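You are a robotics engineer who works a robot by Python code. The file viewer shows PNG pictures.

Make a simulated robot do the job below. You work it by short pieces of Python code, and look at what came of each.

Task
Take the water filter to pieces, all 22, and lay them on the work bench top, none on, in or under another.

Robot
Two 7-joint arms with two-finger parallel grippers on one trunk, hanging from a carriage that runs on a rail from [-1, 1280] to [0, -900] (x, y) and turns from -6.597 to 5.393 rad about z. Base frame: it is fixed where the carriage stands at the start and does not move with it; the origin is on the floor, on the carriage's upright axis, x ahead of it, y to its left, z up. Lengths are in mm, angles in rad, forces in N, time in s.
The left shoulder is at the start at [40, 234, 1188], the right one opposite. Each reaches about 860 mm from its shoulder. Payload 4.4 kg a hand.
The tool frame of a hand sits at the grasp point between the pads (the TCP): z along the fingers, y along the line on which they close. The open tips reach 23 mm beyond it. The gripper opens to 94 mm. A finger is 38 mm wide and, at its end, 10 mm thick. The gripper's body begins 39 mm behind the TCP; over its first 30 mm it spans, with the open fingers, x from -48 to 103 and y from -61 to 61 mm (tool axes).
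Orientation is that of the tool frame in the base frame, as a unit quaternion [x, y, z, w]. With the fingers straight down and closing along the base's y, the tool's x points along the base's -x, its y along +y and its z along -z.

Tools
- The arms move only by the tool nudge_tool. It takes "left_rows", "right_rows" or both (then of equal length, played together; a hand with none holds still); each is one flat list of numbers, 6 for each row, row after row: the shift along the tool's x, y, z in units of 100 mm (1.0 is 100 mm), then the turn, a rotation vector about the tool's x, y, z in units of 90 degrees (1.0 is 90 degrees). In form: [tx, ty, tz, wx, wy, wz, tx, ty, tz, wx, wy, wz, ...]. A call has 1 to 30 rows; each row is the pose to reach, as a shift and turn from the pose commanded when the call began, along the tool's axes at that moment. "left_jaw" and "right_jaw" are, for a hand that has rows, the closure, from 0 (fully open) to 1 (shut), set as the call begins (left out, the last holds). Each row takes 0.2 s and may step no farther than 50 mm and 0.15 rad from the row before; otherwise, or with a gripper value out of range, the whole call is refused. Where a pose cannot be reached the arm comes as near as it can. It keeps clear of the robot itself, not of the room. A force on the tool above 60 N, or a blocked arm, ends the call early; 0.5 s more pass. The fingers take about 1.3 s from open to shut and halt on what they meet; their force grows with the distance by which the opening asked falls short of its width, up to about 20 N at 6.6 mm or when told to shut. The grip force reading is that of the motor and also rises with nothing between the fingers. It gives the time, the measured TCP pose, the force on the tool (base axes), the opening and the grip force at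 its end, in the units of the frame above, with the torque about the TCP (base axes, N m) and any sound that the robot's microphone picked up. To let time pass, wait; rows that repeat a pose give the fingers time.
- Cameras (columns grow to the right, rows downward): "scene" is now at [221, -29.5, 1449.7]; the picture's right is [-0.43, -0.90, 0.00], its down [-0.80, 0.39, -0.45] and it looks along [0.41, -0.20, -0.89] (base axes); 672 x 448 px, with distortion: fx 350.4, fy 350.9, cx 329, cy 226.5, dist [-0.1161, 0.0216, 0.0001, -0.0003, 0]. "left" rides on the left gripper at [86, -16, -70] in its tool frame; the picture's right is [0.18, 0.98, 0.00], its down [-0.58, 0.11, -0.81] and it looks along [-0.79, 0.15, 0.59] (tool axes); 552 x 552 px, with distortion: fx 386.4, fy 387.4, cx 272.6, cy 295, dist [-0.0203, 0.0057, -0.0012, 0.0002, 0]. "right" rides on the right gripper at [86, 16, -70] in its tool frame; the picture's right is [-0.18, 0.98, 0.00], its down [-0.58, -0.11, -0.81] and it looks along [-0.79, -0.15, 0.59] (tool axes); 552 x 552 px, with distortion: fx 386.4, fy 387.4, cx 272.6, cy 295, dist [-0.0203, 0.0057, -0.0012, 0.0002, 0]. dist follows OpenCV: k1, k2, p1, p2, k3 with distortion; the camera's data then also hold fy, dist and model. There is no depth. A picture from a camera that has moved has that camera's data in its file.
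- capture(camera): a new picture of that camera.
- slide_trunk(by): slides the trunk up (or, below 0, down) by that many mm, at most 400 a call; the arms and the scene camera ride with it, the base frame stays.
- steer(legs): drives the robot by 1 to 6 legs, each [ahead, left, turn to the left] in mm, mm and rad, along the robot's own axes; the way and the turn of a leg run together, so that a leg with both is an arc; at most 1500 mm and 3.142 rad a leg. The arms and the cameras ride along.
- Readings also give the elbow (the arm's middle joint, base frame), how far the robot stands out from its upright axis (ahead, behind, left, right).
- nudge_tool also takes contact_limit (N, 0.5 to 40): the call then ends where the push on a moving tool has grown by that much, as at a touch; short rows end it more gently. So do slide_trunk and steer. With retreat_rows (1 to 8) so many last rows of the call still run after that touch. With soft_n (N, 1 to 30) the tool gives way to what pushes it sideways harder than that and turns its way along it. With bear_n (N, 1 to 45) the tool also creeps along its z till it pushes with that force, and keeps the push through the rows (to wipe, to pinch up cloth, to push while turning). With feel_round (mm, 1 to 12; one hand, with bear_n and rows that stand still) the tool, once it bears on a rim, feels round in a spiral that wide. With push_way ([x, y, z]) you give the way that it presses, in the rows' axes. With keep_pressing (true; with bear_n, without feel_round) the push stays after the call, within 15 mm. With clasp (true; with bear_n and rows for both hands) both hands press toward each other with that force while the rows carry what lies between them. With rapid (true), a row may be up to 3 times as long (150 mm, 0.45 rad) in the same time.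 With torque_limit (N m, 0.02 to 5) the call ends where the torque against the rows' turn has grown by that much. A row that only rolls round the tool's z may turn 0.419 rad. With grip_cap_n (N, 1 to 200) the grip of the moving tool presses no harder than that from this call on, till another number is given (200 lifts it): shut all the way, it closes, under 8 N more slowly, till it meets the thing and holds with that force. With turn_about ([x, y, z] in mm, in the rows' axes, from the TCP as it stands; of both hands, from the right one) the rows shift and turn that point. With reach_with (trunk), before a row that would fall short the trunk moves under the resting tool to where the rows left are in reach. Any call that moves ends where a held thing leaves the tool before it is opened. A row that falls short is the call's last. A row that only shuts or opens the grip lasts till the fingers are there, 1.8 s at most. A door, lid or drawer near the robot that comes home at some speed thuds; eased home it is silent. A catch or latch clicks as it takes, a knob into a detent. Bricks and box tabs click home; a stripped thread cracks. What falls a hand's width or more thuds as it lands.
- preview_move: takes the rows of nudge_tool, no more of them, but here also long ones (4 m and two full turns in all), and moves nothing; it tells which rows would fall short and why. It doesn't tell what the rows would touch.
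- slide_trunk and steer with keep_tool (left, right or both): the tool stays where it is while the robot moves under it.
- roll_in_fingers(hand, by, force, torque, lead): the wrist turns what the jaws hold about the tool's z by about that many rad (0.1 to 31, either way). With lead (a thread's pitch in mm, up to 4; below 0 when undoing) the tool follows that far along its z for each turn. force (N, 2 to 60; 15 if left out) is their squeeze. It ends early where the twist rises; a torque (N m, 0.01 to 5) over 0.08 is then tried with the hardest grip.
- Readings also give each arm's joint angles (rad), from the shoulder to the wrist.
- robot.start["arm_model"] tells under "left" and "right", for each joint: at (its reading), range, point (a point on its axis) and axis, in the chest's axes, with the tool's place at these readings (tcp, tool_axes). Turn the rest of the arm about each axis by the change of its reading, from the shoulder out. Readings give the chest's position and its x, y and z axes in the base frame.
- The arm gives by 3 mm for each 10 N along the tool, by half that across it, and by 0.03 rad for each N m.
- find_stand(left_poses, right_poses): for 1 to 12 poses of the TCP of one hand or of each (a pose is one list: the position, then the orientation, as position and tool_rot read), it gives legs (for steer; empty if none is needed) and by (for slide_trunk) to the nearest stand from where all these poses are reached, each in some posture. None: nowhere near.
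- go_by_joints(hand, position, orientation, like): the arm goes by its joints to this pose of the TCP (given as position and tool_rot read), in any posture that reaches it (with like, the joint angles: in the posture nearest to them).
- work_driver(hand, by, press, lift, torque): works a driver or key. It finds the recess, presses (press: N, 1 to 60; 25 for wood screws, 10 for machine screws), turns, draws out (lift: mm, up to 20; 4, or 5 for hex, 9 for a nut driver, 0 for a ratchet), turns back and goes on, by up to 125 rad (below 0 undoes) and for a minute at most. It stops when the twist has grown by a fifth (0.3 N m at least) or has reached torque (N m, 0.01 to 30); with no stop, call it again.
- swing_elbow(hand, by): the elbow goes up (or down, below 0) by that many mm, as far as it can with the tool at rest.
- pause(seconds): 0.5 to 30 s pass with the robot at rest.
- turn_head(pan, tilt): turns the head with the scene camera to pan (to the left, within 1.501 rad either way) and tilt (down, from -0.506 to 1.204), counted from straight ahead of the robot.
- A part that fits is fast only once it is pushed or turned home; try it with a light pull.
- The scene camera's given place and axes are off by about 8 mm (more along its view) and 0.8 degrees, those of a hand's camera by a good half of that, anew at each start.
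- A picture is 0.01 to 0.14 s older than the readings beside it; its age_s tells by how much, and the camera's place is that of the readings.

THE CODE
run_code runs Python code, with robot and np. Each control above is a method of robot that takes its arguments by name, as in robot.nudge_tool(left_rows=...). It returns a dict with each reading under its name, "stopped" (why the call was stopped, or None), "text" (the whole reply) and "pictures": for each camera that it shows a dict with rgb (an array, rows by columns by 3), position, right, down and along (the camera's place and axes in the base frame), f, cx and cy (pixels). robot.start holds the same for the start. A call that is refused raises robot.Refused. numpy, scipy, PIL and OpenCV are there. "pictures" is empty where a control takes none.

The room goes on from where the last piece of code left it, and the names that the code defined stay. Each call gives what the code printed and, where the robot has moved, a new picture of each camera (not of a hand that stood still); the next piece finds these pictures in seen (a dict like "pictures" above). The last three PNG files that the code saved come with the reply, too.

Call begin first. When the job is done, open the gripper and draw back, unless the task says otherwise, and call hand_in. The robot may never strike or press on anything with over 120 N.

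Request:
begin()

```text
The code runs in /workdir/runs/start0.
time_s: 0.0
left_position: [509.0, -4.3, 1252.3]
left_tool_rot: [0.0, 1.0, -0.001, 0.0]
left_force: [-0.5, -0.6, -0.2]
left_torque: [-0.02, 0.03, -0.02]
left_width: 94.0
left_finger_force: 0.0
left_joint angles: [1.766, 0.175, -1.185, 1.417, 1.712, -2.011, 1.312]
left_elbow: [406.5, 271.2, 1272.7]
right_position: [398.3, -476.6, 1213.8]
right_tool_rot: [-0.001, 1.0, 0.0, 0.0]
right_force: [-0.4, -1.2, -0.2]
right_torque: [0.0, 0.04, -0.02]
right_width: 94.0
right_finger_force: 0.1
right_joint angles: [1.984, 1.382, -1.492, 1.855, 1.796, -2.011, 0.525]
right_elbow: [131.7, -595.3, 1232.4]
trunk travel left (down, up): [-325.0, 445.0]
robot x, y, heading: [-0.6, -1.8, -0.003]
stands out: [557.0, 94.0, 348.0, 664.0]
chest position: [0.0, -0.2, 1188.2]
chest axes: [[1.0, 0.0, 0.0], [0.0, 1.0, 0.0], [0.0, 0.0, 1.0]]
head pan, tilt: [-0.45, 1.101]
at 0 s; pictures: scene, right, left
```

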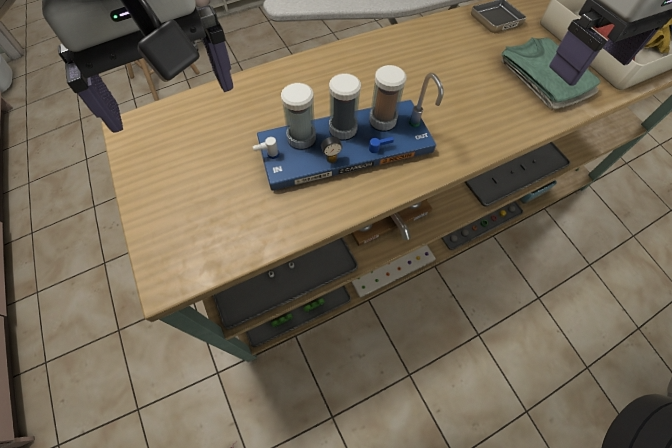

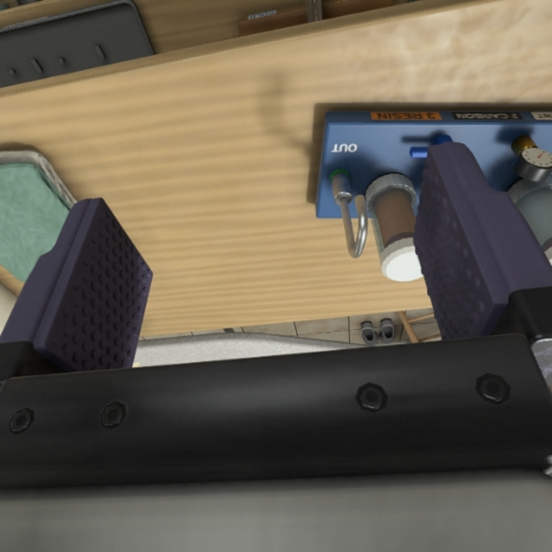

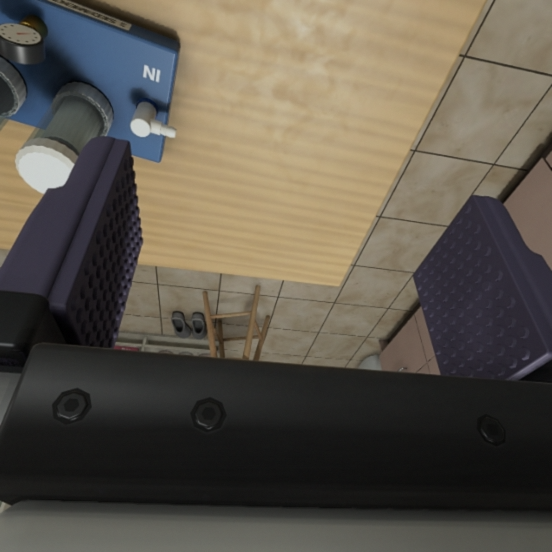

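```python
import cv2, numpy as np
from PIL import Image
print(robot.start.keys())
print(robot.start['arm_model'])
for k,v in robot.start['pictures'].items():
    print(k,{a:b for a,b in v.items() if a!='rgb'})
def crop(pic,x0,y0,x1,y1,s,name):
    im=Image.fromarray(pic['rgb']).crop((x0,y0,x1,y1)).resize((int((x1-x0)*s),int((y1-y0)*s)),Image.BICUBIC); im.save(name)
P=robot.start['pictures']
crop(P['scene'],230,50,470,210,5,'a.png')
crop(P['right'],300,90,552,300,4,'b.png')
crop(P['left'],0,0,220,220,4,'c.png')
```

```text
dict_keys(['stopped', 'text', 'time_s', 'left_position', 'left_tool_rot', 'left_force', 'left_torque', 'left_width', 'left_finger_force', 'left_joint angles', 'left_elbow', 'right_position', 'right_tool_rot', 'right_force', 'right_torque', 'right_width', 'right_finger_force', 'right_joint angles', 'right_elbow', 'trunk travel left (down, up)', 'robot x, y, heading', 'stands out', 'chest position', 'chest axes', 'head pan, tilt', 'pictures', 'arm_model'])
{'left': {'at': [1.7661, 0.17523, -1.18473, 1.41791, 1.71269, -2.0101, 1.31266], 'range': [[-1.15192, 2.96706], [-0.40143, 2.56563], [-2.56563, 2.56563], [0.03491, 2.51327], [-2.86234, 2.86234], [-2.00713, 2.00713], [-3.00197, 3.00197]], 'point': [[40.0, 161.4, 0.0], [40.0, 234.3, 0.0], [148.5, 253.9, 21.5], [404.4, 271.1, 84.1], [458.0, 189.7, 132.4], [509.2, -4.0, 226.5], [509.2, -4.0, 171.5]], 'axis': [[0.0, -1.0, 0.0], [-0.194, 0.0, 0.981], [-0.966, -0.1743, -0.191], [0.2441, -0.3708, -0.8961], [-0.2314, 0.8751, -0.4251], [-0.9668, -0.2555, 0.0002], [0.0002, -0.0001, 1.0]], 'slides': [False, False, False, False, False, False, False], 'tcp': [509.2, -4.0, 64.5], 'tool_axes': [[-1.0, -0.0003, 0.0002], [-0.0003, 1.0, 0.0001], [-0.0002, 0.0001, -1.0]]}, 'right': {'at': [1.98409, 1.38143, -1.49243, 1.85459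, 1.79629, -2.0101, 0.52604], 'range': [[-1.15192, 2.96706], [-0.40143, 2.56563], [-2.56563, 2.56563], [0.03491, 2.51327], [-2.86234, 2.86234], [-2.00713, 2.00713], [-3.00197, 3.00197]], 'point': [[40.0, -161.4, 0.0], [40.0, -234.4, 0.0], [59.4, -344.7, 8.5], [131.6, -596.3, 42.9], [225.9, -576.7, 93.5], [399.0, -476.0, 187.6], [399.0, -476.0, 132.6]], 'axis': [[0.0, -1.0, 0.0], [0.4016, 0.0, -0.9158], [0.1724, -0.9821, 0.0756], [-0.4707, -0.0147, 0.8821], [0.7824, 0.4551, 0.4251], [0.5026, -0.8645, 0.0004], [0.0001, -0.0004, -1.0]], 'slides': [False, False, False, False, False, False, False], 'tcp': [399.1, -476.1, 25.6], 'tool_axes': [[-1.0, -0.0005, -0.0001], [-0.0005, 1.0, -0.0004], [0.0001, -0.0004, -1.0]]}}
scene {'position': array([ 221. ,  -29.5, 1449.7]), 'right': array([-0.4345, -0.9007,  0.    ]), 'down': array([-0.8031,  0.3874, -0.4526]), 'along': array([ 0.4077, -0.1967, -0.8917]), 'f': 350.4, 'cx': 329.0, 'cy': 226.5, 'fy': 350.9, 'dist': array([-1.161e-01,  2.160e-02,  1.000e-04, -3.000e-04,  0.000e+00]), 'model': 'radial', 'age_s': 0.093}
right {'position': array([ 312.2, -457.9, 1282.7]), 'right': array([0.183 , 0.9831, 0.0013]), 'down': array([ 0.5814, -0.1094,  0.8063]), 'along': array([ 0.7928, -0.1468, -0.5916]), 'f': 386.4, 'cx': 272.6, 'cy': 295.0, 'fy': 387.4, 'dist': array([-0.0203,  0.0057, -0.0012,  0.0002,  0.    ]), 'model': 'radial', 'age_s': 0.107}
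left {'position': array([ 423.5,  -20.6, 1320.4]), 'right': array([-1.84e-01,  9.83e-01,  5.00e-04]), 'down': array([0.5814, 0.1084, 0.8064]), 'along': array([ 0.7925,  0.1486, -0.5914]), 'f': 386.4, 'cx': 272.6, 'cy': 295.0, 'fy': 387.4, 'dist': array([-0.0203,  0.0057, -0.0012,  0.0002,  0.    ]), 'model': 'radial', 'age_s': 0.11}
at 0 s; pictures: a.png, b.png, c.png
```

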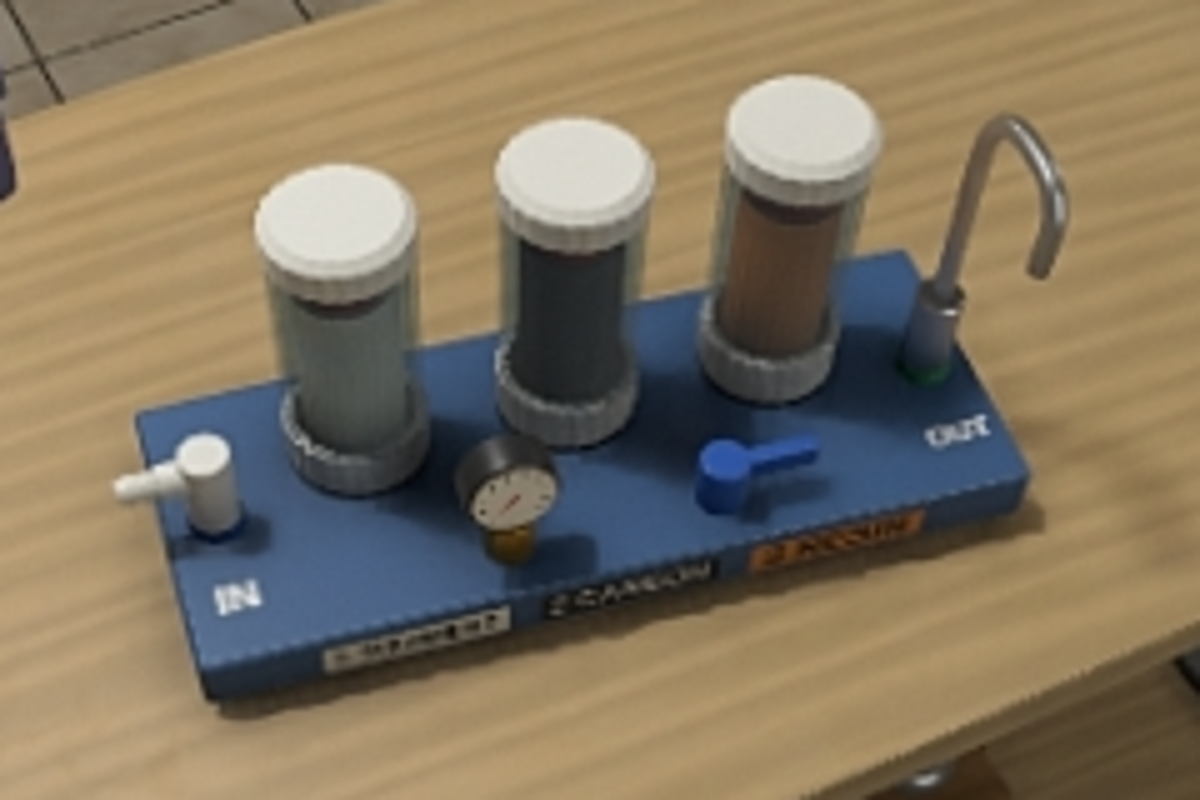

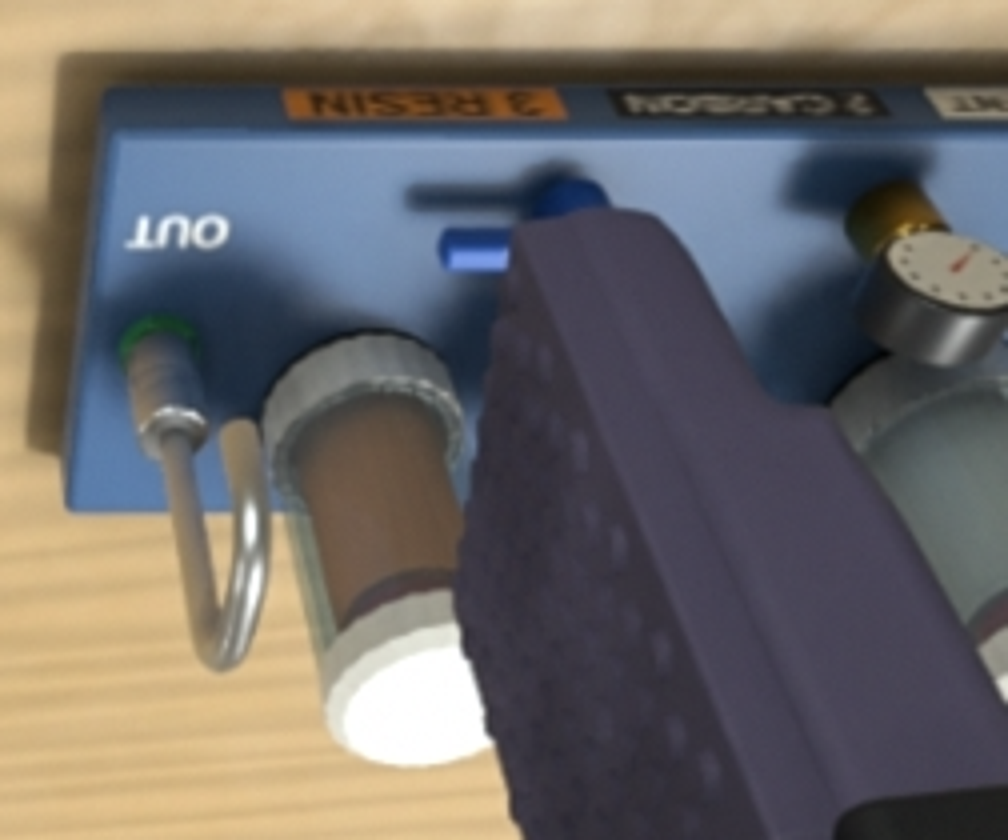

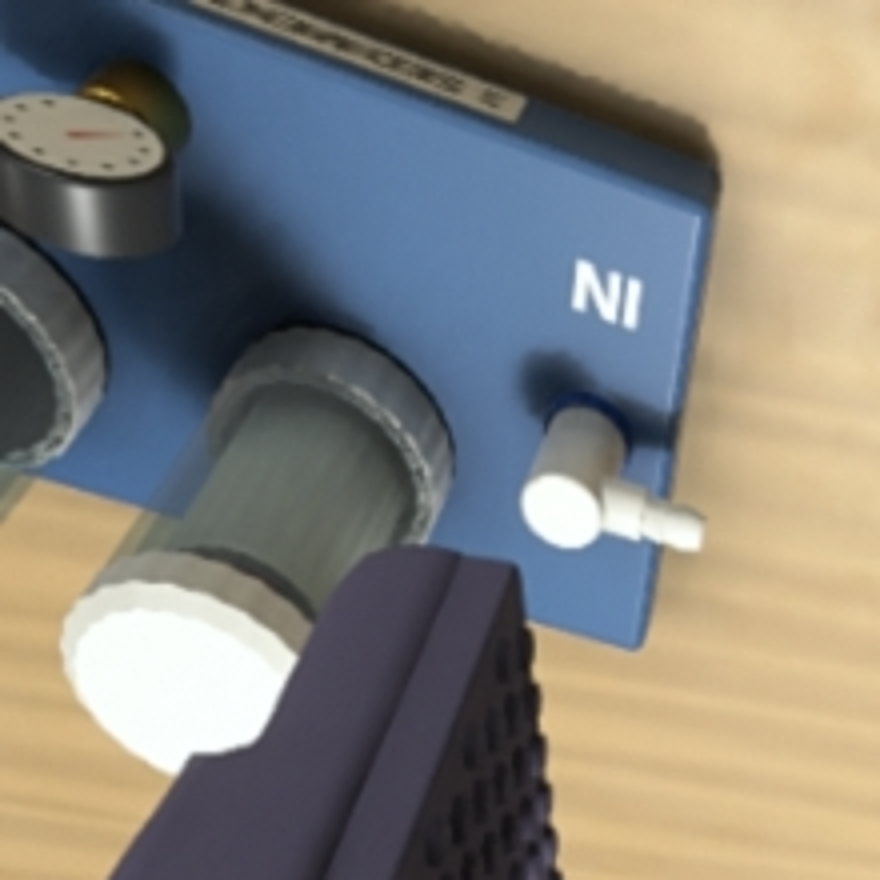

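```python
from scipy.spatial.transform import Rotation as Rot
from scipy.optimize import least_squares
np.set_printoptions(precision=1,suppress=True,linewidth=150)
def KD(p):
    return np.array([[p['f'],0,p['cx']],[0,p.get('fy',p['f']),p['cy']],[0,0,1.]]),np.array(p['dist'],float)
def CR(p): return np.array([p['right'],p['down'],p['along']],float).T
def ray(p,u,v):
    K,D=KD(p)
    x=cv2.undistortPointsIter(np.array([[[u,v]]],float),K,D,None,None,(cv2.TERM_CRITERIA_COUNT|cv2.TERM_CRITERIA_EPS,50,1e-9))[0,0]
    d=CR(p)@np.array([x[0],x[1],1]); return np.array(p['position'],float),d/np.linalg.norm(d)
def proj(p,X):
    K,D=KD(p); X=np.atleast_2d(np.array(X,float))
    c=(X-p['position'])@CR(p)
    return cv2.projectPoints(c,np.zeros(3),np.zeros(3),K,D)[0][:,0,:]
def onz(p,u,v,z):
    o,d=ray(p,u,v); return o+d*(z-o[2])/d[2]
def tri(*obs):
    A=np.zeros((3,3));b=np.zeros(3);rs=[]
    for p,u,v in obs:
        o,d=ray(p,u,v);M=np.eye(3)-np.outer(d,d);A+=M;b+=M@o;rs.append((o,M))
    X=np.linalg.solve(A,b)
    return X,np.array([np.linalg.norm(M@(X-o)) for o,M in rs])
S,R_,L_=P['scene'],P['right'],P['left']
def sc(x,y): return (S,230+x/5-.5,50+y/5-.5)
def rc(x,y): return (R_,300+x/4-.5,90+y/4-.5)
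def lc(x,y): return (L_,x/4-.5,y/4-.5)
print('inlet top',tri(sc(203,455),lc(562,510)))
print('corner IN front',tri(sc(200,668),lc(705,210)))
print('corner IN back',tri(sc(137,413),lc(640,648)))
print('corner OUT front',tri(sc(1028,475),rc(115,135)))
print('corner OUT back',tri(sc(903,252),rc(70,510)))
print('cap1',tri(sc(335,215),lc(190,690)))
print('cap3',tri(sc(803,122),rc(425,705)))
print('gauge',tri(sc(513,498),rc(962,268),lc(78,135)))
print('spout top',tri(sc(1008,118),rc(220,668)))
print('bench corner', tri((S,145,318),(S,145,318.5)) if 0 else '', tri(sc(210,700),lc(715,180)))
```

```text
inlet top (array([ 675.9, -121.4,  927.2]), array([1.8, 1.8]))
corner IN front (array([606.7, -87.8, 894.8]), array([2.3, 2.3]))
corner IN back (array([ 750.7, -112.3,  881. ]), array([2.1, 2.1]))
corner OUT front (array([ 554. , -439.3,  880.6]), array([3.8, 3.8]))
corner OUT back (array([ 692.1, -464.6,  876.6]), array([3.3, 3.3]))
cap1 (array([ 679.8, -187.3, 1017.2]), array([0.9, 0.9]))
cap3 (array([ 663.6, -371.6, 1003.3]), array([2.2, 2.2]))
gauge (array([ 603.8, -221.6,  924.6]), array([2.8, 1.9, 0.9]))
spout top (array([ 617.9, -429.7, 1020.3]), array([2.2, 2.2]))
bench corner  (array([611.4, -89.4, 865.2]), array([2., 2.]))
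at 0 s; pictures: none, as the robot has not moved
```

```python
r=robot.turn_head(pan=-0.7,tilt=0.8)
print(r['text'])
c=robot.capture(camera='scene'); print(c.keys())
S2=c['pictures']['scene']; crop(S2,0,0,672,448,2,'a.png')
r=robot.turn_head(pan=0.0,tilt=0.8)
c=robot.capture(camera='scene')
S3=c['pictures']['scene']; crop(S3,0,0,672,448,2,'b.png')
```

```text
time_s: 1.2
left_position: [508.9, -4.3, 1252.3]
left_tool_rot: [0.0, 1.0, -0.001, 0.0]
left_force: [-0.3, -0.3, -0.2]
left_torque: [0.04, 0.01, 0.01]
left_width: 94.0
left_finger_force: 0.0
left_joint angles: [1.766, 0.175, -1.185, 1.417, 1.712, -2.011, 1.312]
left_elbow: [406.5, 271.2, 1272.7]
right_position: [398.2, -476.6, 1213.8]
right_tool_rot: [-0.001, 1.0, 0.0, 0.0]
right_force: [0.0, 0.0, 0.5]
right_torque: [-0.01, -0.02, 0.03]
right_width: 94.0
right_finger_force: 0.0
right_joint angles: [1.984, 1.382, -1.492, 1.855, 1.796, -2.011, 0.525]
right_elbow: [131.7, -595.3, 1232.4]
trunk travel left (down, up): [-325.0, 445.0]
robot x, y, heading: [-0.6, -1.8, -0.003]
stands out: [557.0, 94.0, 348.0, 664.0]
chest position: [0.0, -0.2, 1188.2]
chest axes: [[1.0, 0.0, 0.0], [0.0, 1.0, 0.0], [0.0, 0.0, 1.0]]
head pan, tilt: [-0.702, 0.798]
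dict_keys(['stopped', 'text', 'taken', 'pictures'])
at 3 s; pictures: scene, a.png, b.png
```

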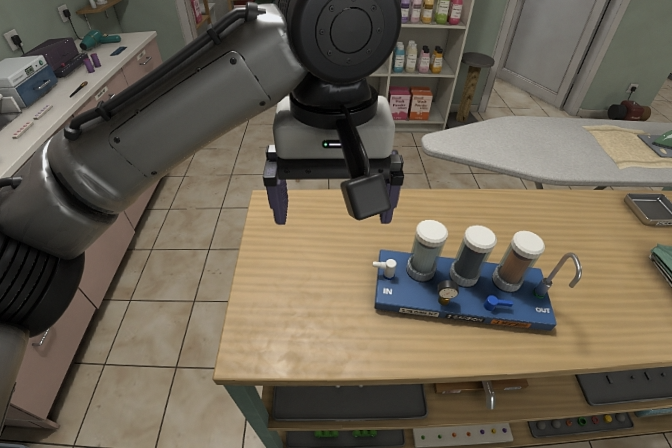

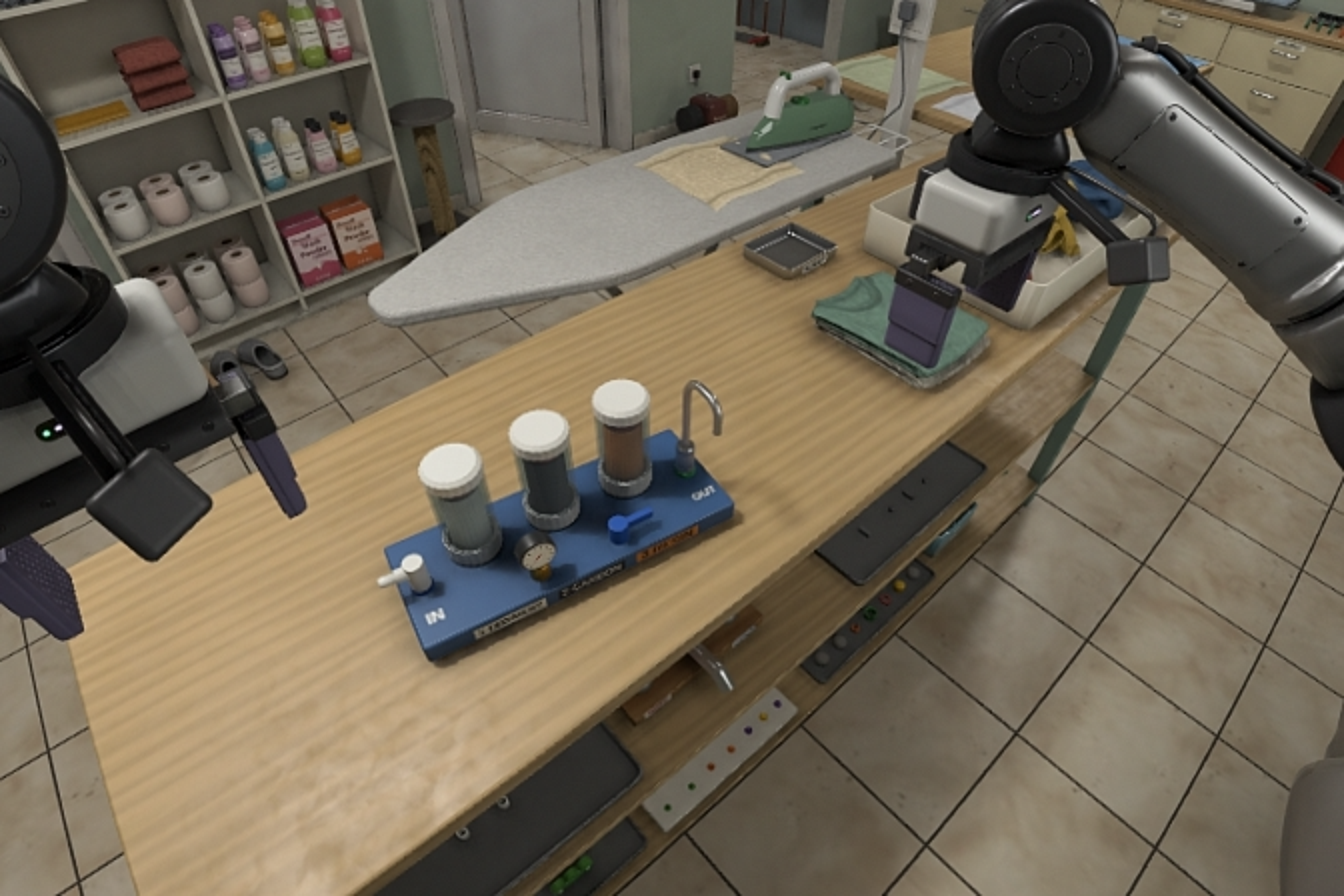

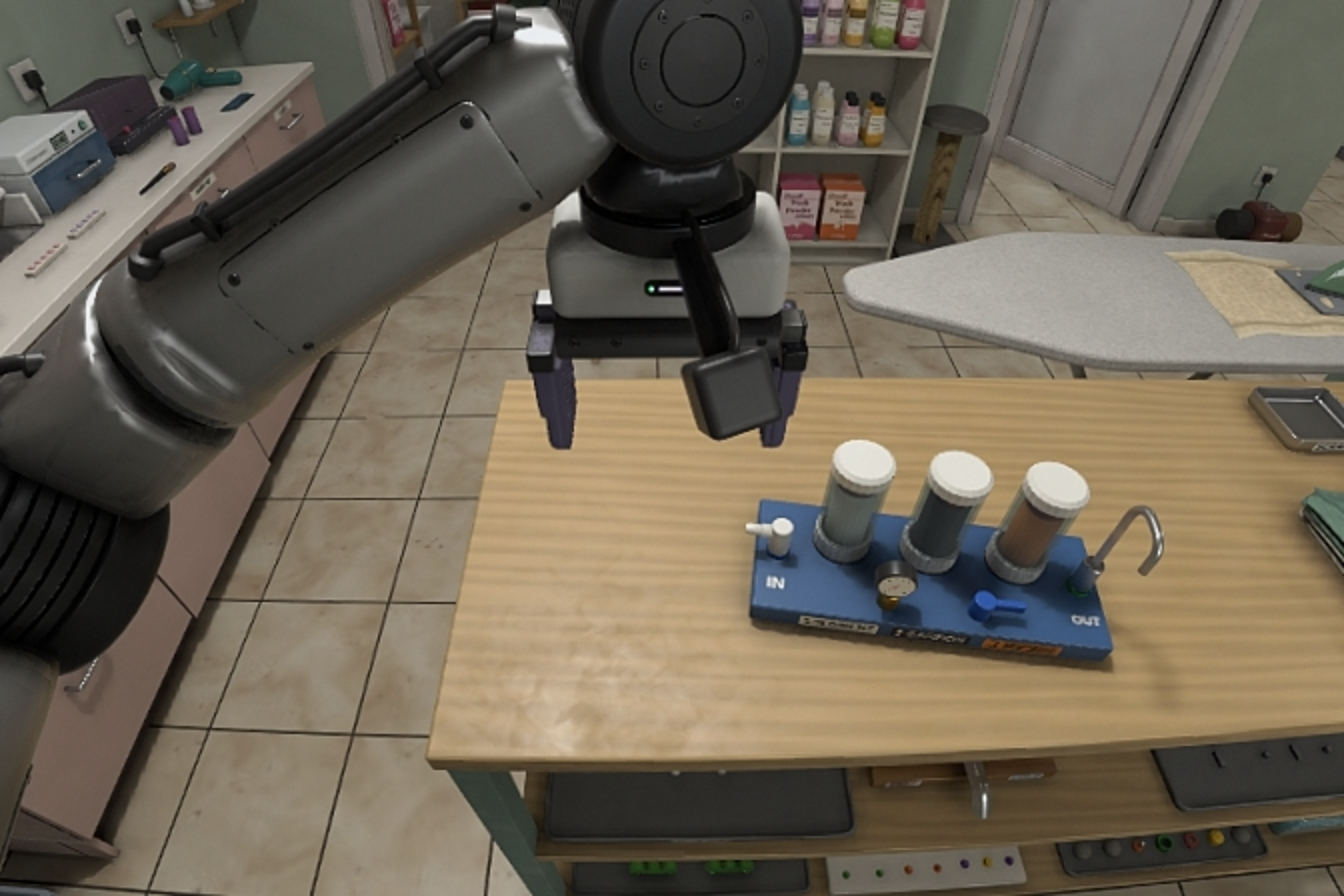

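```python
for nm,(u,v) in dict(FL=(428,757),BL=(505,380),F2=(1340,725),B2=(1300,379),shirt=(1300,500),tray=(1250,395)).items():
    print(nm,onz(S3,u/2,v/2,858))
print('shirt',onz(S2,812/2,315/2,858),onz(S2,925/2,390/2,858))
ST={}
def upd(r):
    for k,v in r.items():
        if k not in('pictures','text'): ST[k]=v
    return r
upd(robot.pause(seconds=0.5))
def pos(h): return np.array(ST[h+'_position'],float)
def rot(h): return Rot.from_quat(ST[h+'_tool_rot'])
def down(yaw=0,pitch=0,roll=0):
    # yaw deg about base z; pitch>0: fingers lean forward (away along yawed +x); roll>0: fingers lean toward yawed +y
    return Rot.from_euler('z',yaw,degrees=True)*Rot.from_euler('x',roll,degrees=True)*Rot.from_euler('y',-pitch,degrees=True)*Rot.from_quat([0,1,0,0])
print(down(0,30).as_matrix()[:,2]*100,down(0,0,30).as_matrix()[:,2]*100)
def relrow(p0,R0,p,R):
    return list(R0.inv().apply(np.array(p)-p0)/100)+list((R0.inv()*R).as_rotvec()/(np.pi/2))
def prev(h,ps,R):
    rows=[]
    for p in ps: rows+=relrow(pos(h),rot(h),p,R)
    return robot.preview_move(**{h+'_rows':rows})['text']
print(prev('left',[[680,-187,1100],[680,-187,1000],[680,-187,900]],down(0)))
print(prev('right',[[660,-371,1100],[660,-371,1000],[660,-371,900]],down(0)))
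print(robot.find_stand(right_poses=[[660,-371,1150,0,1,0,0],[660,-371,880,0,1,0,0],[680,-187,1150,0,1,0,0],[680,-187,880,0,1,0,0]])['text'])
```

```text
FL [473.7 202.9 858. ]
BL [988.5 209.7 858. ]
F2 [ 477.2 -666.9  858. ]
B2 [1006.2 -987.4  858. ]
shirt [ 764.6 -815.   858. ]
tray [ 966.6 -870.9  858. ]
shirt [ 758.9 -815.8  858. ] [ 541.4 -801.6  858. ]
[ 50.    0.  -86.6] [  0.   50.  -86.6]
left hand would fall short: row 1, 2, 3 (row 1: joint 2 at its end (1 is at the shoulder); short by 89.0 mm and 0.0 rad; no clear posture reaches the last pose from here; with reach_with the robot looks for a place from which the rows are in reach)
every row is in reach
legs: [[0.0, 0.0, 0.524]]
by: 0.0
at 3 s; pictures: scene
```

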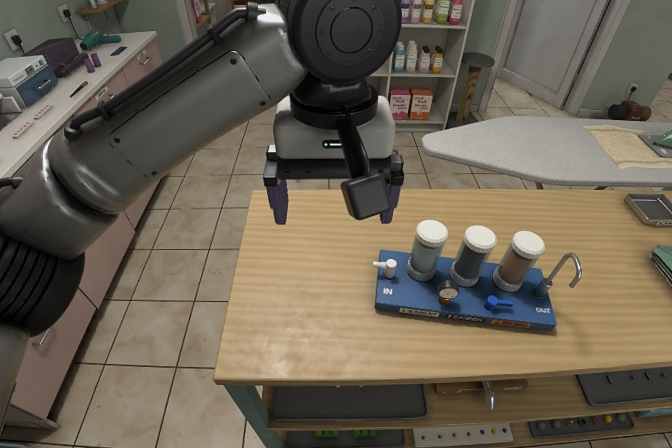

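```python
def brief(r,h=None):
    hs=[h] if h else ['left','right']
    s='t=%.1f stop=%s'%(r.get('time_s',-1),r.get('stopped'))
    for a in hs:
        if a+'_position' in r:
            s+='\n  %s p=%s F=%s T=%s w=%s g=%s'%(a,r[a+'_position'],r[a+'_force'],r[a+'_torque'],r[a+'_width'],r[a+'_finger_force'])
    known=('time_s','left_','right_','trunk travel','robot x','stands out','chest','head pan')
    extra=[l for l in r['text'].split('\n') if l and not l.startswith(known)]
    if extra: s+='\n  '+' | '.join(extra)
    print(s)
r=upd(robot.steer(legs=[[0,-280,0]])); print(r['text'])
r=upd(robot.turn_head(pan=0,tilt=0.95))
```

```text
time_s: 5.5
left_position: [508.7, -284.7, 1253.3]
left_tool_rot: [-0.004, 1.0, -0.001, 0.0]
left_force: [-0.1, 0.6, -1.0]
left_torque: [0.0, -0.02, 0.02]
left_width: 94.0
left_finger_force: 0.1
left_joint angles: [1.766, 0.175, -1.185, 1.417, 1.712, -2.011, 1.312]
left_elbow: [400.8, -9.5, 1270.7]
right_position: [402.4, -757.8, 1213.8]
right_tool_rot: [-0.003, 1.0, -0.001, 0.001]
right_force: [0.6, -0.4, 0.3]
right_torque: [-0.02, -0.04, 0.05]
right_width: 94.0
right_finger_force: 0.0
right_joint angles: [1.984, 1.381, -1.492, 1.855, 1.796, -2.011, 0.525]
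right_elbow: [139.6, -879.8, 1231.9]
trunk travel left (down, up): [-325.0, 445.0]
robot x, y, heading: [1.7, -284.6, 0.011]
stands out: [557.0, 94.0, 348.0, 665.0]
chest position: [-0.2, -284.3, 1188.9]
chest axes: [[1.0, 0.0066, -0.0001], [-0.0066, 1.0, -0.0003], [0.0001, 0.0003, 1.0]]
head pan, tilt: [0.0, 0.798]
at 7 s; pictures: scene, right, left
```

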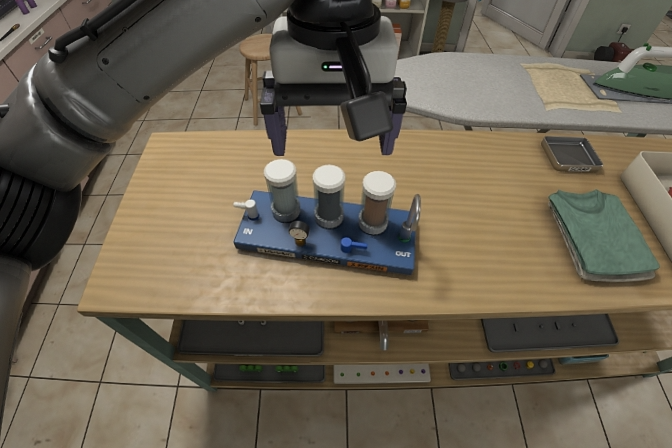

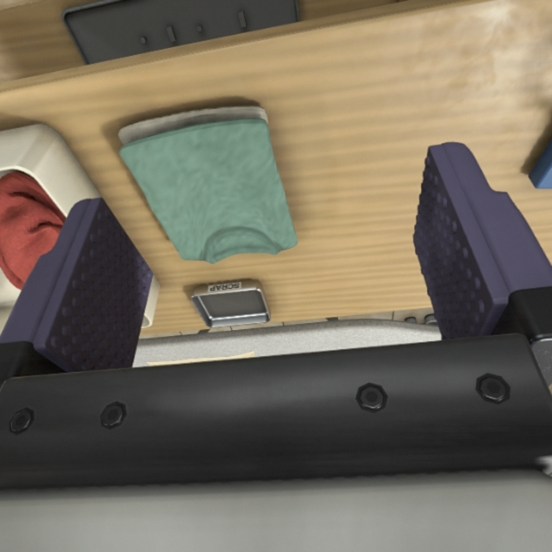

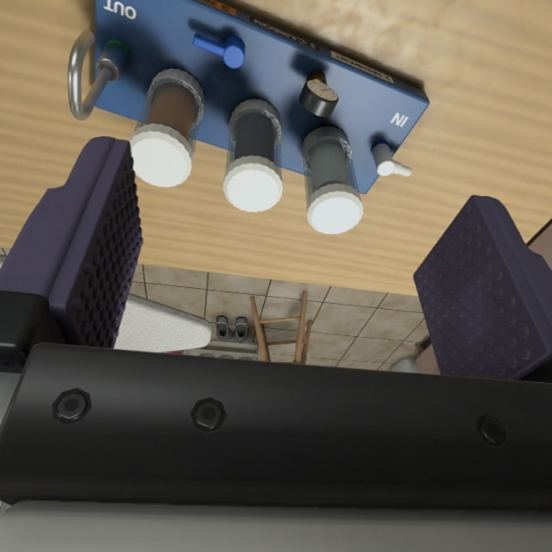

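```python
from scipy.spatial.transform import Slerp
def path(p0,R0,wps,step=35,astep=0.12):
    out=[];pp,RR=np.array(p0,float),R0
    for p,R in wps:
        p=np.array(p,float); R=RR if R is None else R
        rv=(RR.inv()*R).as_rotvec()
        n=max(1,int(np.ceil(max(np.linalg.norm(p-pp)/step,np.linalg.norm(rv)/astep)-1e-6)))
        for i in range(1,n+1):
            out.append((pp+(p-pp)*i/n,RR*Rot.from_rotvec(rv*i/n)))
        pp,RR=p,R
    return out
LOG=[]
def mv(h,wps,step=35,astep=0.12,jaw=None,quiet=False,check=True,hold=0,**kw):
    pts=path(pos(h),rot(h),wps,step,astep)
    pts+= [pts[-1]]*hold
    r=None
    while pts:
        ch,pts=pts[:30],pts[30:]
        p0,R0=pos(h),rot(h)
        rows=[]
        for p,R in ch: rows+=relrow(p0,R0,p,R)
        rows=[float(x) for x in rows]
        if check:
            t=robot.preview_move(**{h+'_rows':rows})['text']
            if 'every row is in reach' not in t:
                print('PREVIEW:',t); raise RuntimeError('reach')
        a={h+'_rows':rows}
        if jaw is not None: a[h+'_jaw']=float(jaw)
        r=upd(robot.nudge_tool(**a,**kw))
        if r['stopped']: break
    if not quiet or r['stopped']: brief(r,h)
    return r
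def go(h,p,R=None,**kw): return mv(h,[(p,R)],**kw)
def rel(h,d,**kw): return go(h,pos(h)+np.array(d,float),None,**kw)
def J(w): return float(np.clip(1-w/94,0,1))
def grip(h,w,n=1,**kw):
    r=upd(robot.nudge_tool(**{h+'_rows':[0.]*6*n,h+'_jaw':J(w)},**kw)); brief(r,h); return r
def cap(c): return robot.capture(camera=c)['pictures'][c]
def show(p,name,box=None,s=2,flip=None,marks=None):
    im=p['rgb'].copy()
    H,W=im.shape[:2]
    if box is None: box=(0,0,W,H)
    x0,y0,x1,y1=[int(b) for b in box]
    I=Image.fromarray(im).crop((x0,y0,x1,y1)).resize((int((x1-x0)*s),int((y1-y0)*s)),Image.BICUBIC)
    A=np.array(I)
    if marks is not None:
        for u,v in proj(p,marks):
            cv2.circle(A,(int(round((u+.5-x0)*s)),int(round((v+.5-y0)*s))),2,(255,0,0),-1)
    if flip: A=A[::-1,::-1]
    Image.fromarray(np.ascontiguousarray(A)).save(name)
r=go('left',[540,-150,1010],down(0))
V1=cap('left'); show(V1,'a.png',(0,0,552,350),2.5,flip=True)
```

```text
t=8.8 stop=None
  left p=[539.0, -149.7, 1011.2] F=[0.5, 0.5, 0.3] T=[-0.01, 0.0, 0.01] w=94.0 g=0.1
  left joints allow a turn about the tool's z of: [4.014, -1.745]
at 9 s; pictures: scene, left, a.png
```

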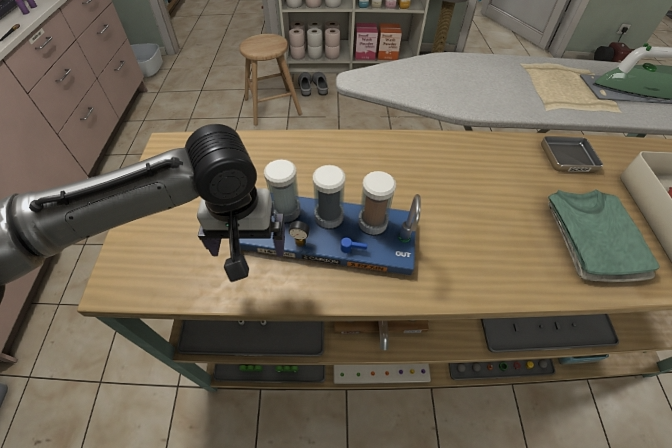

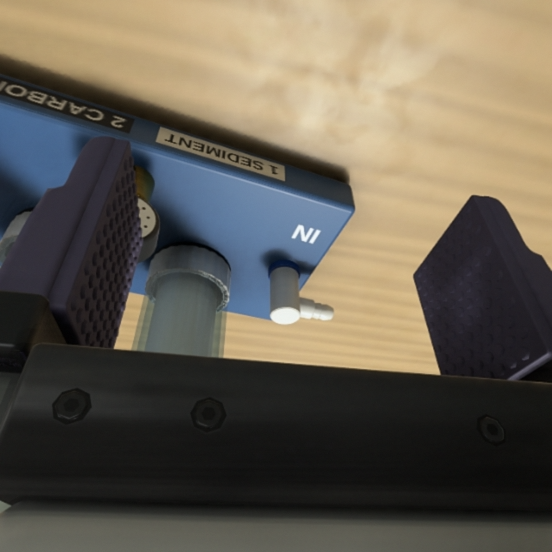

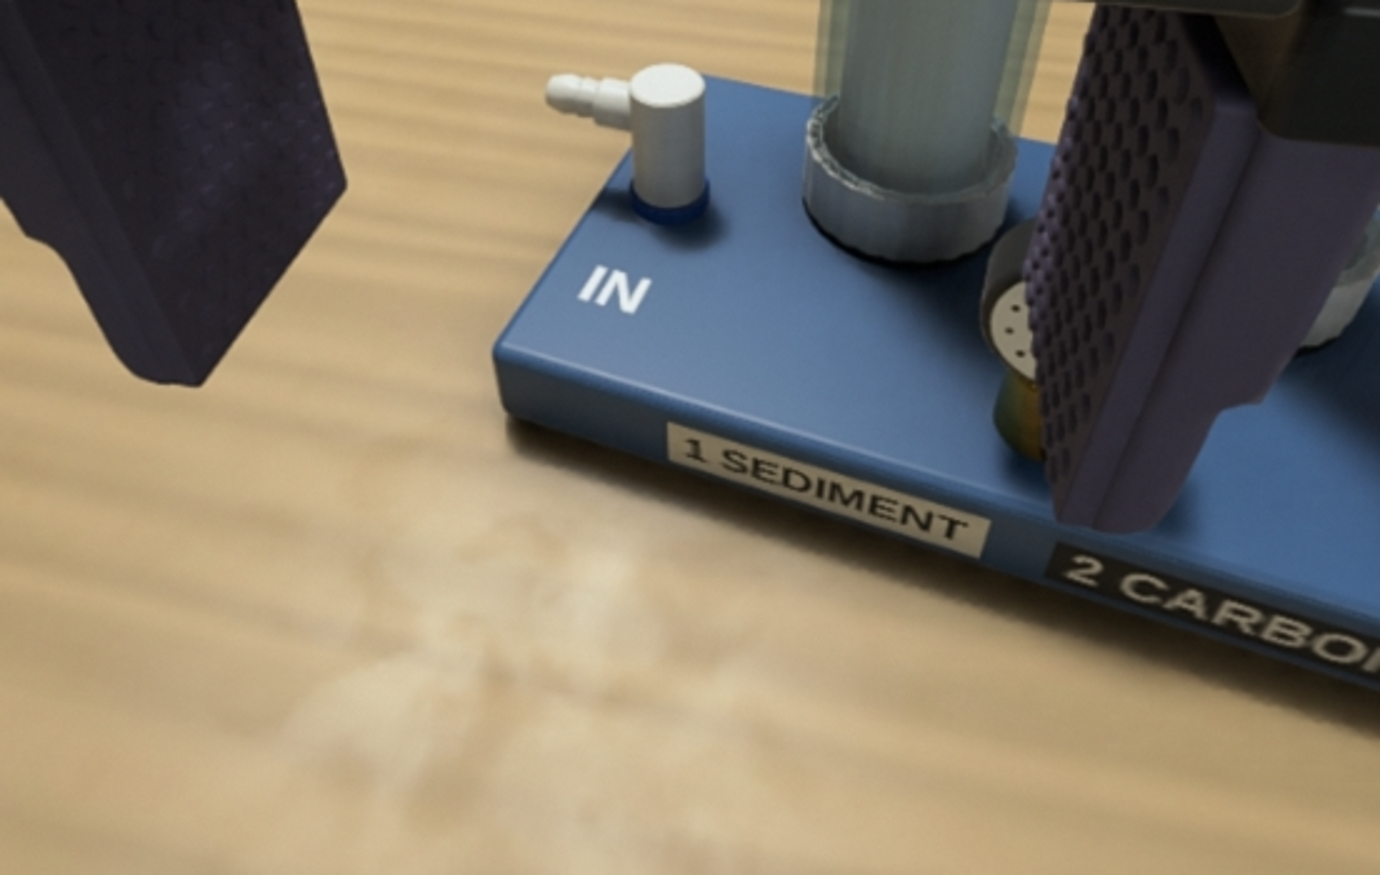

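```python
r=go('left',[590,-200,1040],down(-10,28))
V2=cap('left'); show(V2,'a.png',(0,0,552,370),2.5,flip=True)
r=go('left',[575,-270,1040],down(-25,28))
V3=cap('left'); show(V3,'b.png',(0,0,552,370),2.5,flip=True)
```

```text
t=10.2 stop=None
  left p=[592.3, -201.1, 1040.0] F=[0.4, -0.1, -0.3] T=[0.02, 0.01, 0.01] w=94.0 g=0.1
  left joints allow a turn about the tool's z of: [4.189, -2.967]
t=11.3 stop=None
  left p=[573.9, -268.9, 1038.4] F=[-0.4, 0.0, 1.4] T=[0.01, 0.01, -0.02] w=94.0 g=0.1
  left joints allow a turn about the tool's z of: [4.014, -2.967]
at 11 s; pictures: scene, left, a.png, b.png
```

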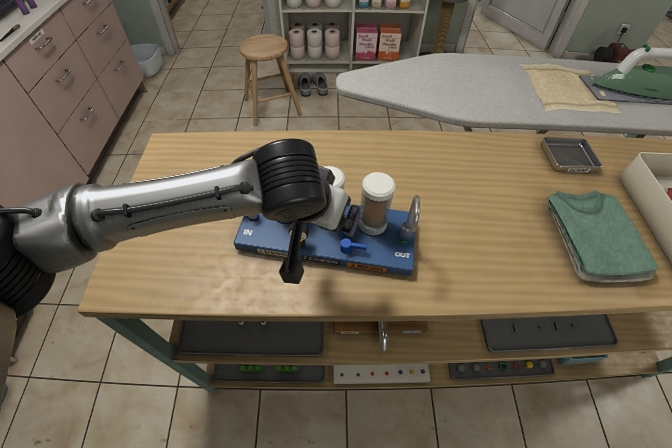

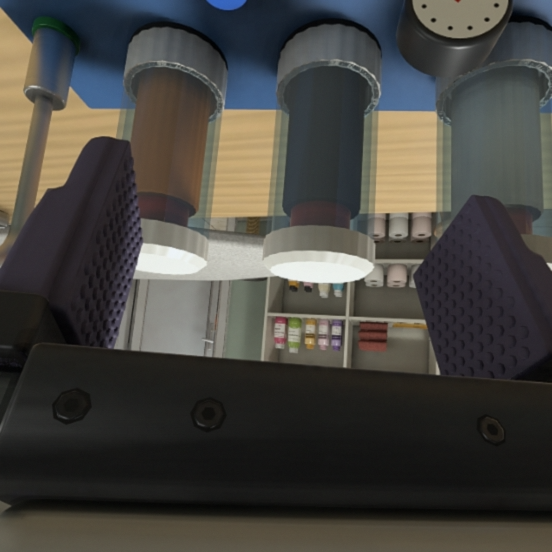

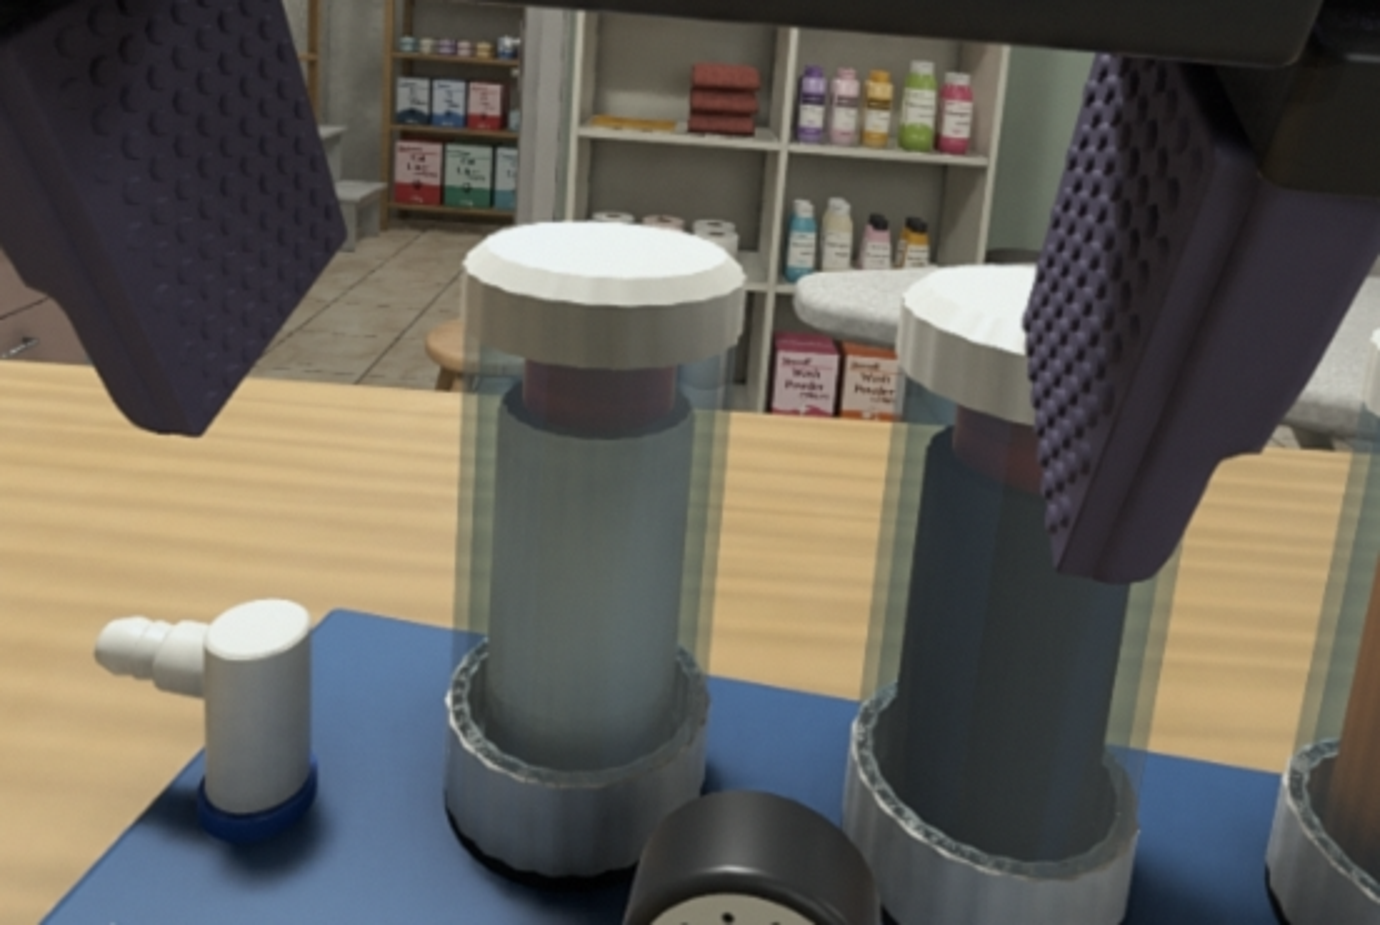

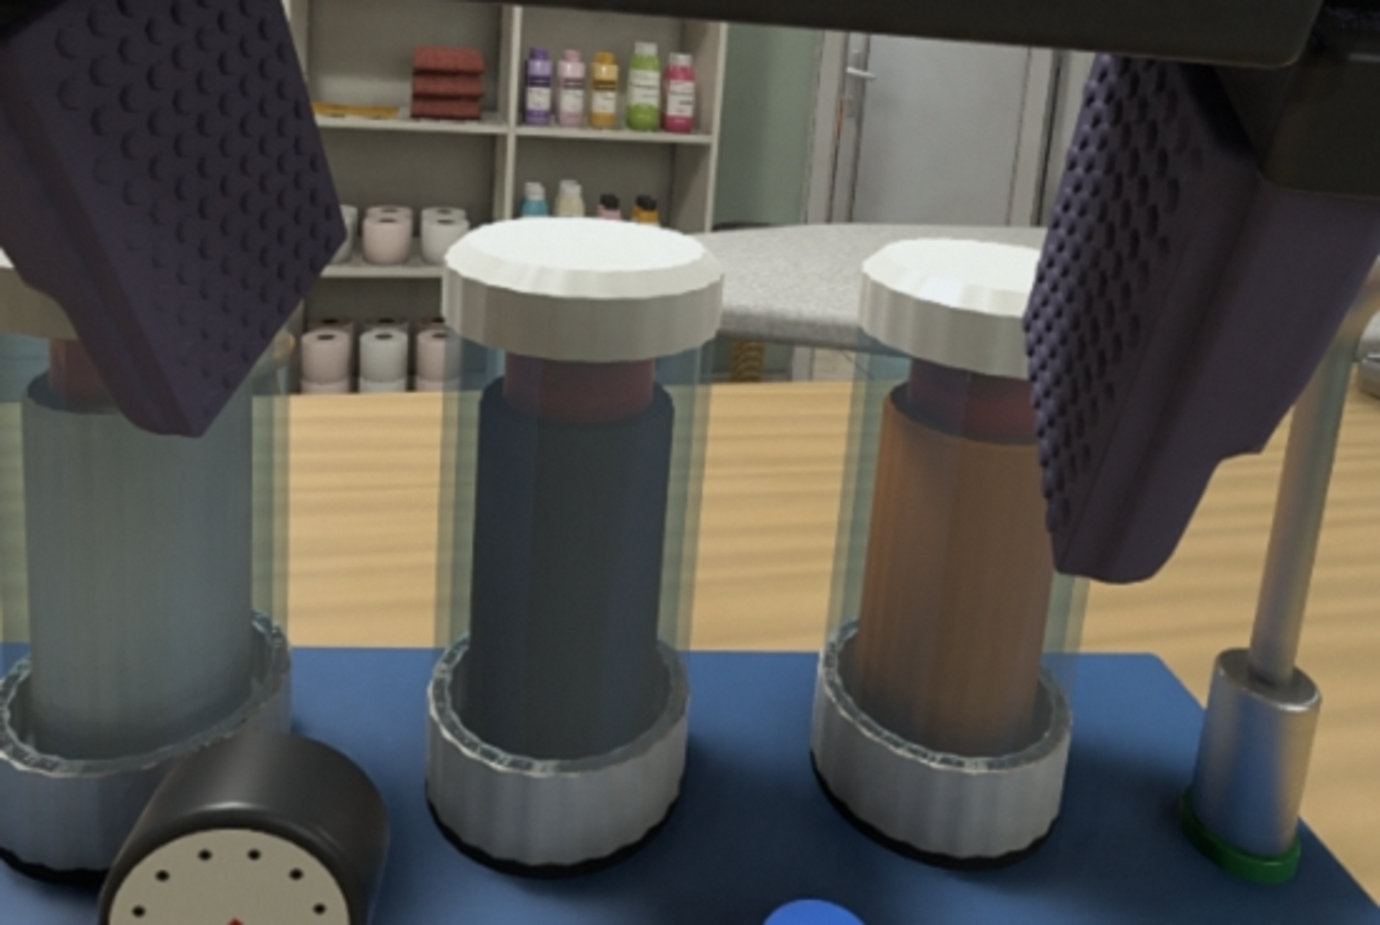

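```python
r=go('left',[530,-260,960],down(-15,22))
V4=cap('left'); show(V4,'a.png',(0,0,552,370),2.5,flip=True)
r=go('right',[500,-470,1100],down(0,10))
r=go('left',[520,-120,1050],down(-15,10))
r=go('right',[520,-420,990],down(0,22))
V5=cap('right'); show(V5,'b.png',(0,0,552,370),2.5,flip=True)
```

```text
t=12.4 stop=None
  left p=[528.0, -259.7, 960.6] F=[0.8, -0.1, -0.4] T=[-0.03, 0.0, 0.0] w=94.0 g=0.0
  left joints allow a turn about the tool's z of: [4.363, -2.618]
t=14.9 stop=None
  right p=[499.3, -470.4, 1097.4] F=[-0.6, -0.2, -0.8] T=[0.01, -0.02, -0.01] w=94.0 g=0.0
  right joints allow a turn about the tool's z of: [1.745, -4.189]
t=16.4 stop=None
  left p=[520.9, -119.1, 1049.5] F=[0.3, 0.6, 0.2] T=[0.03, 0.02, -0.01] w=94.0 g=0.0
  left joints allow a turn about the tool's z of: [3.84, -2.094]
t=17.7 stop=None
  right p=[518.5, -417.7, 988.6] F=[0.7, -0.3, -0.9] T=[0.01, 0.02, 0.0] w=94.0 g=0.3
  right joints allow a turn about the tool's z of: [2.094, -4.712]
at 18 s; pictures: scene, right, left, a.png, b.png
```

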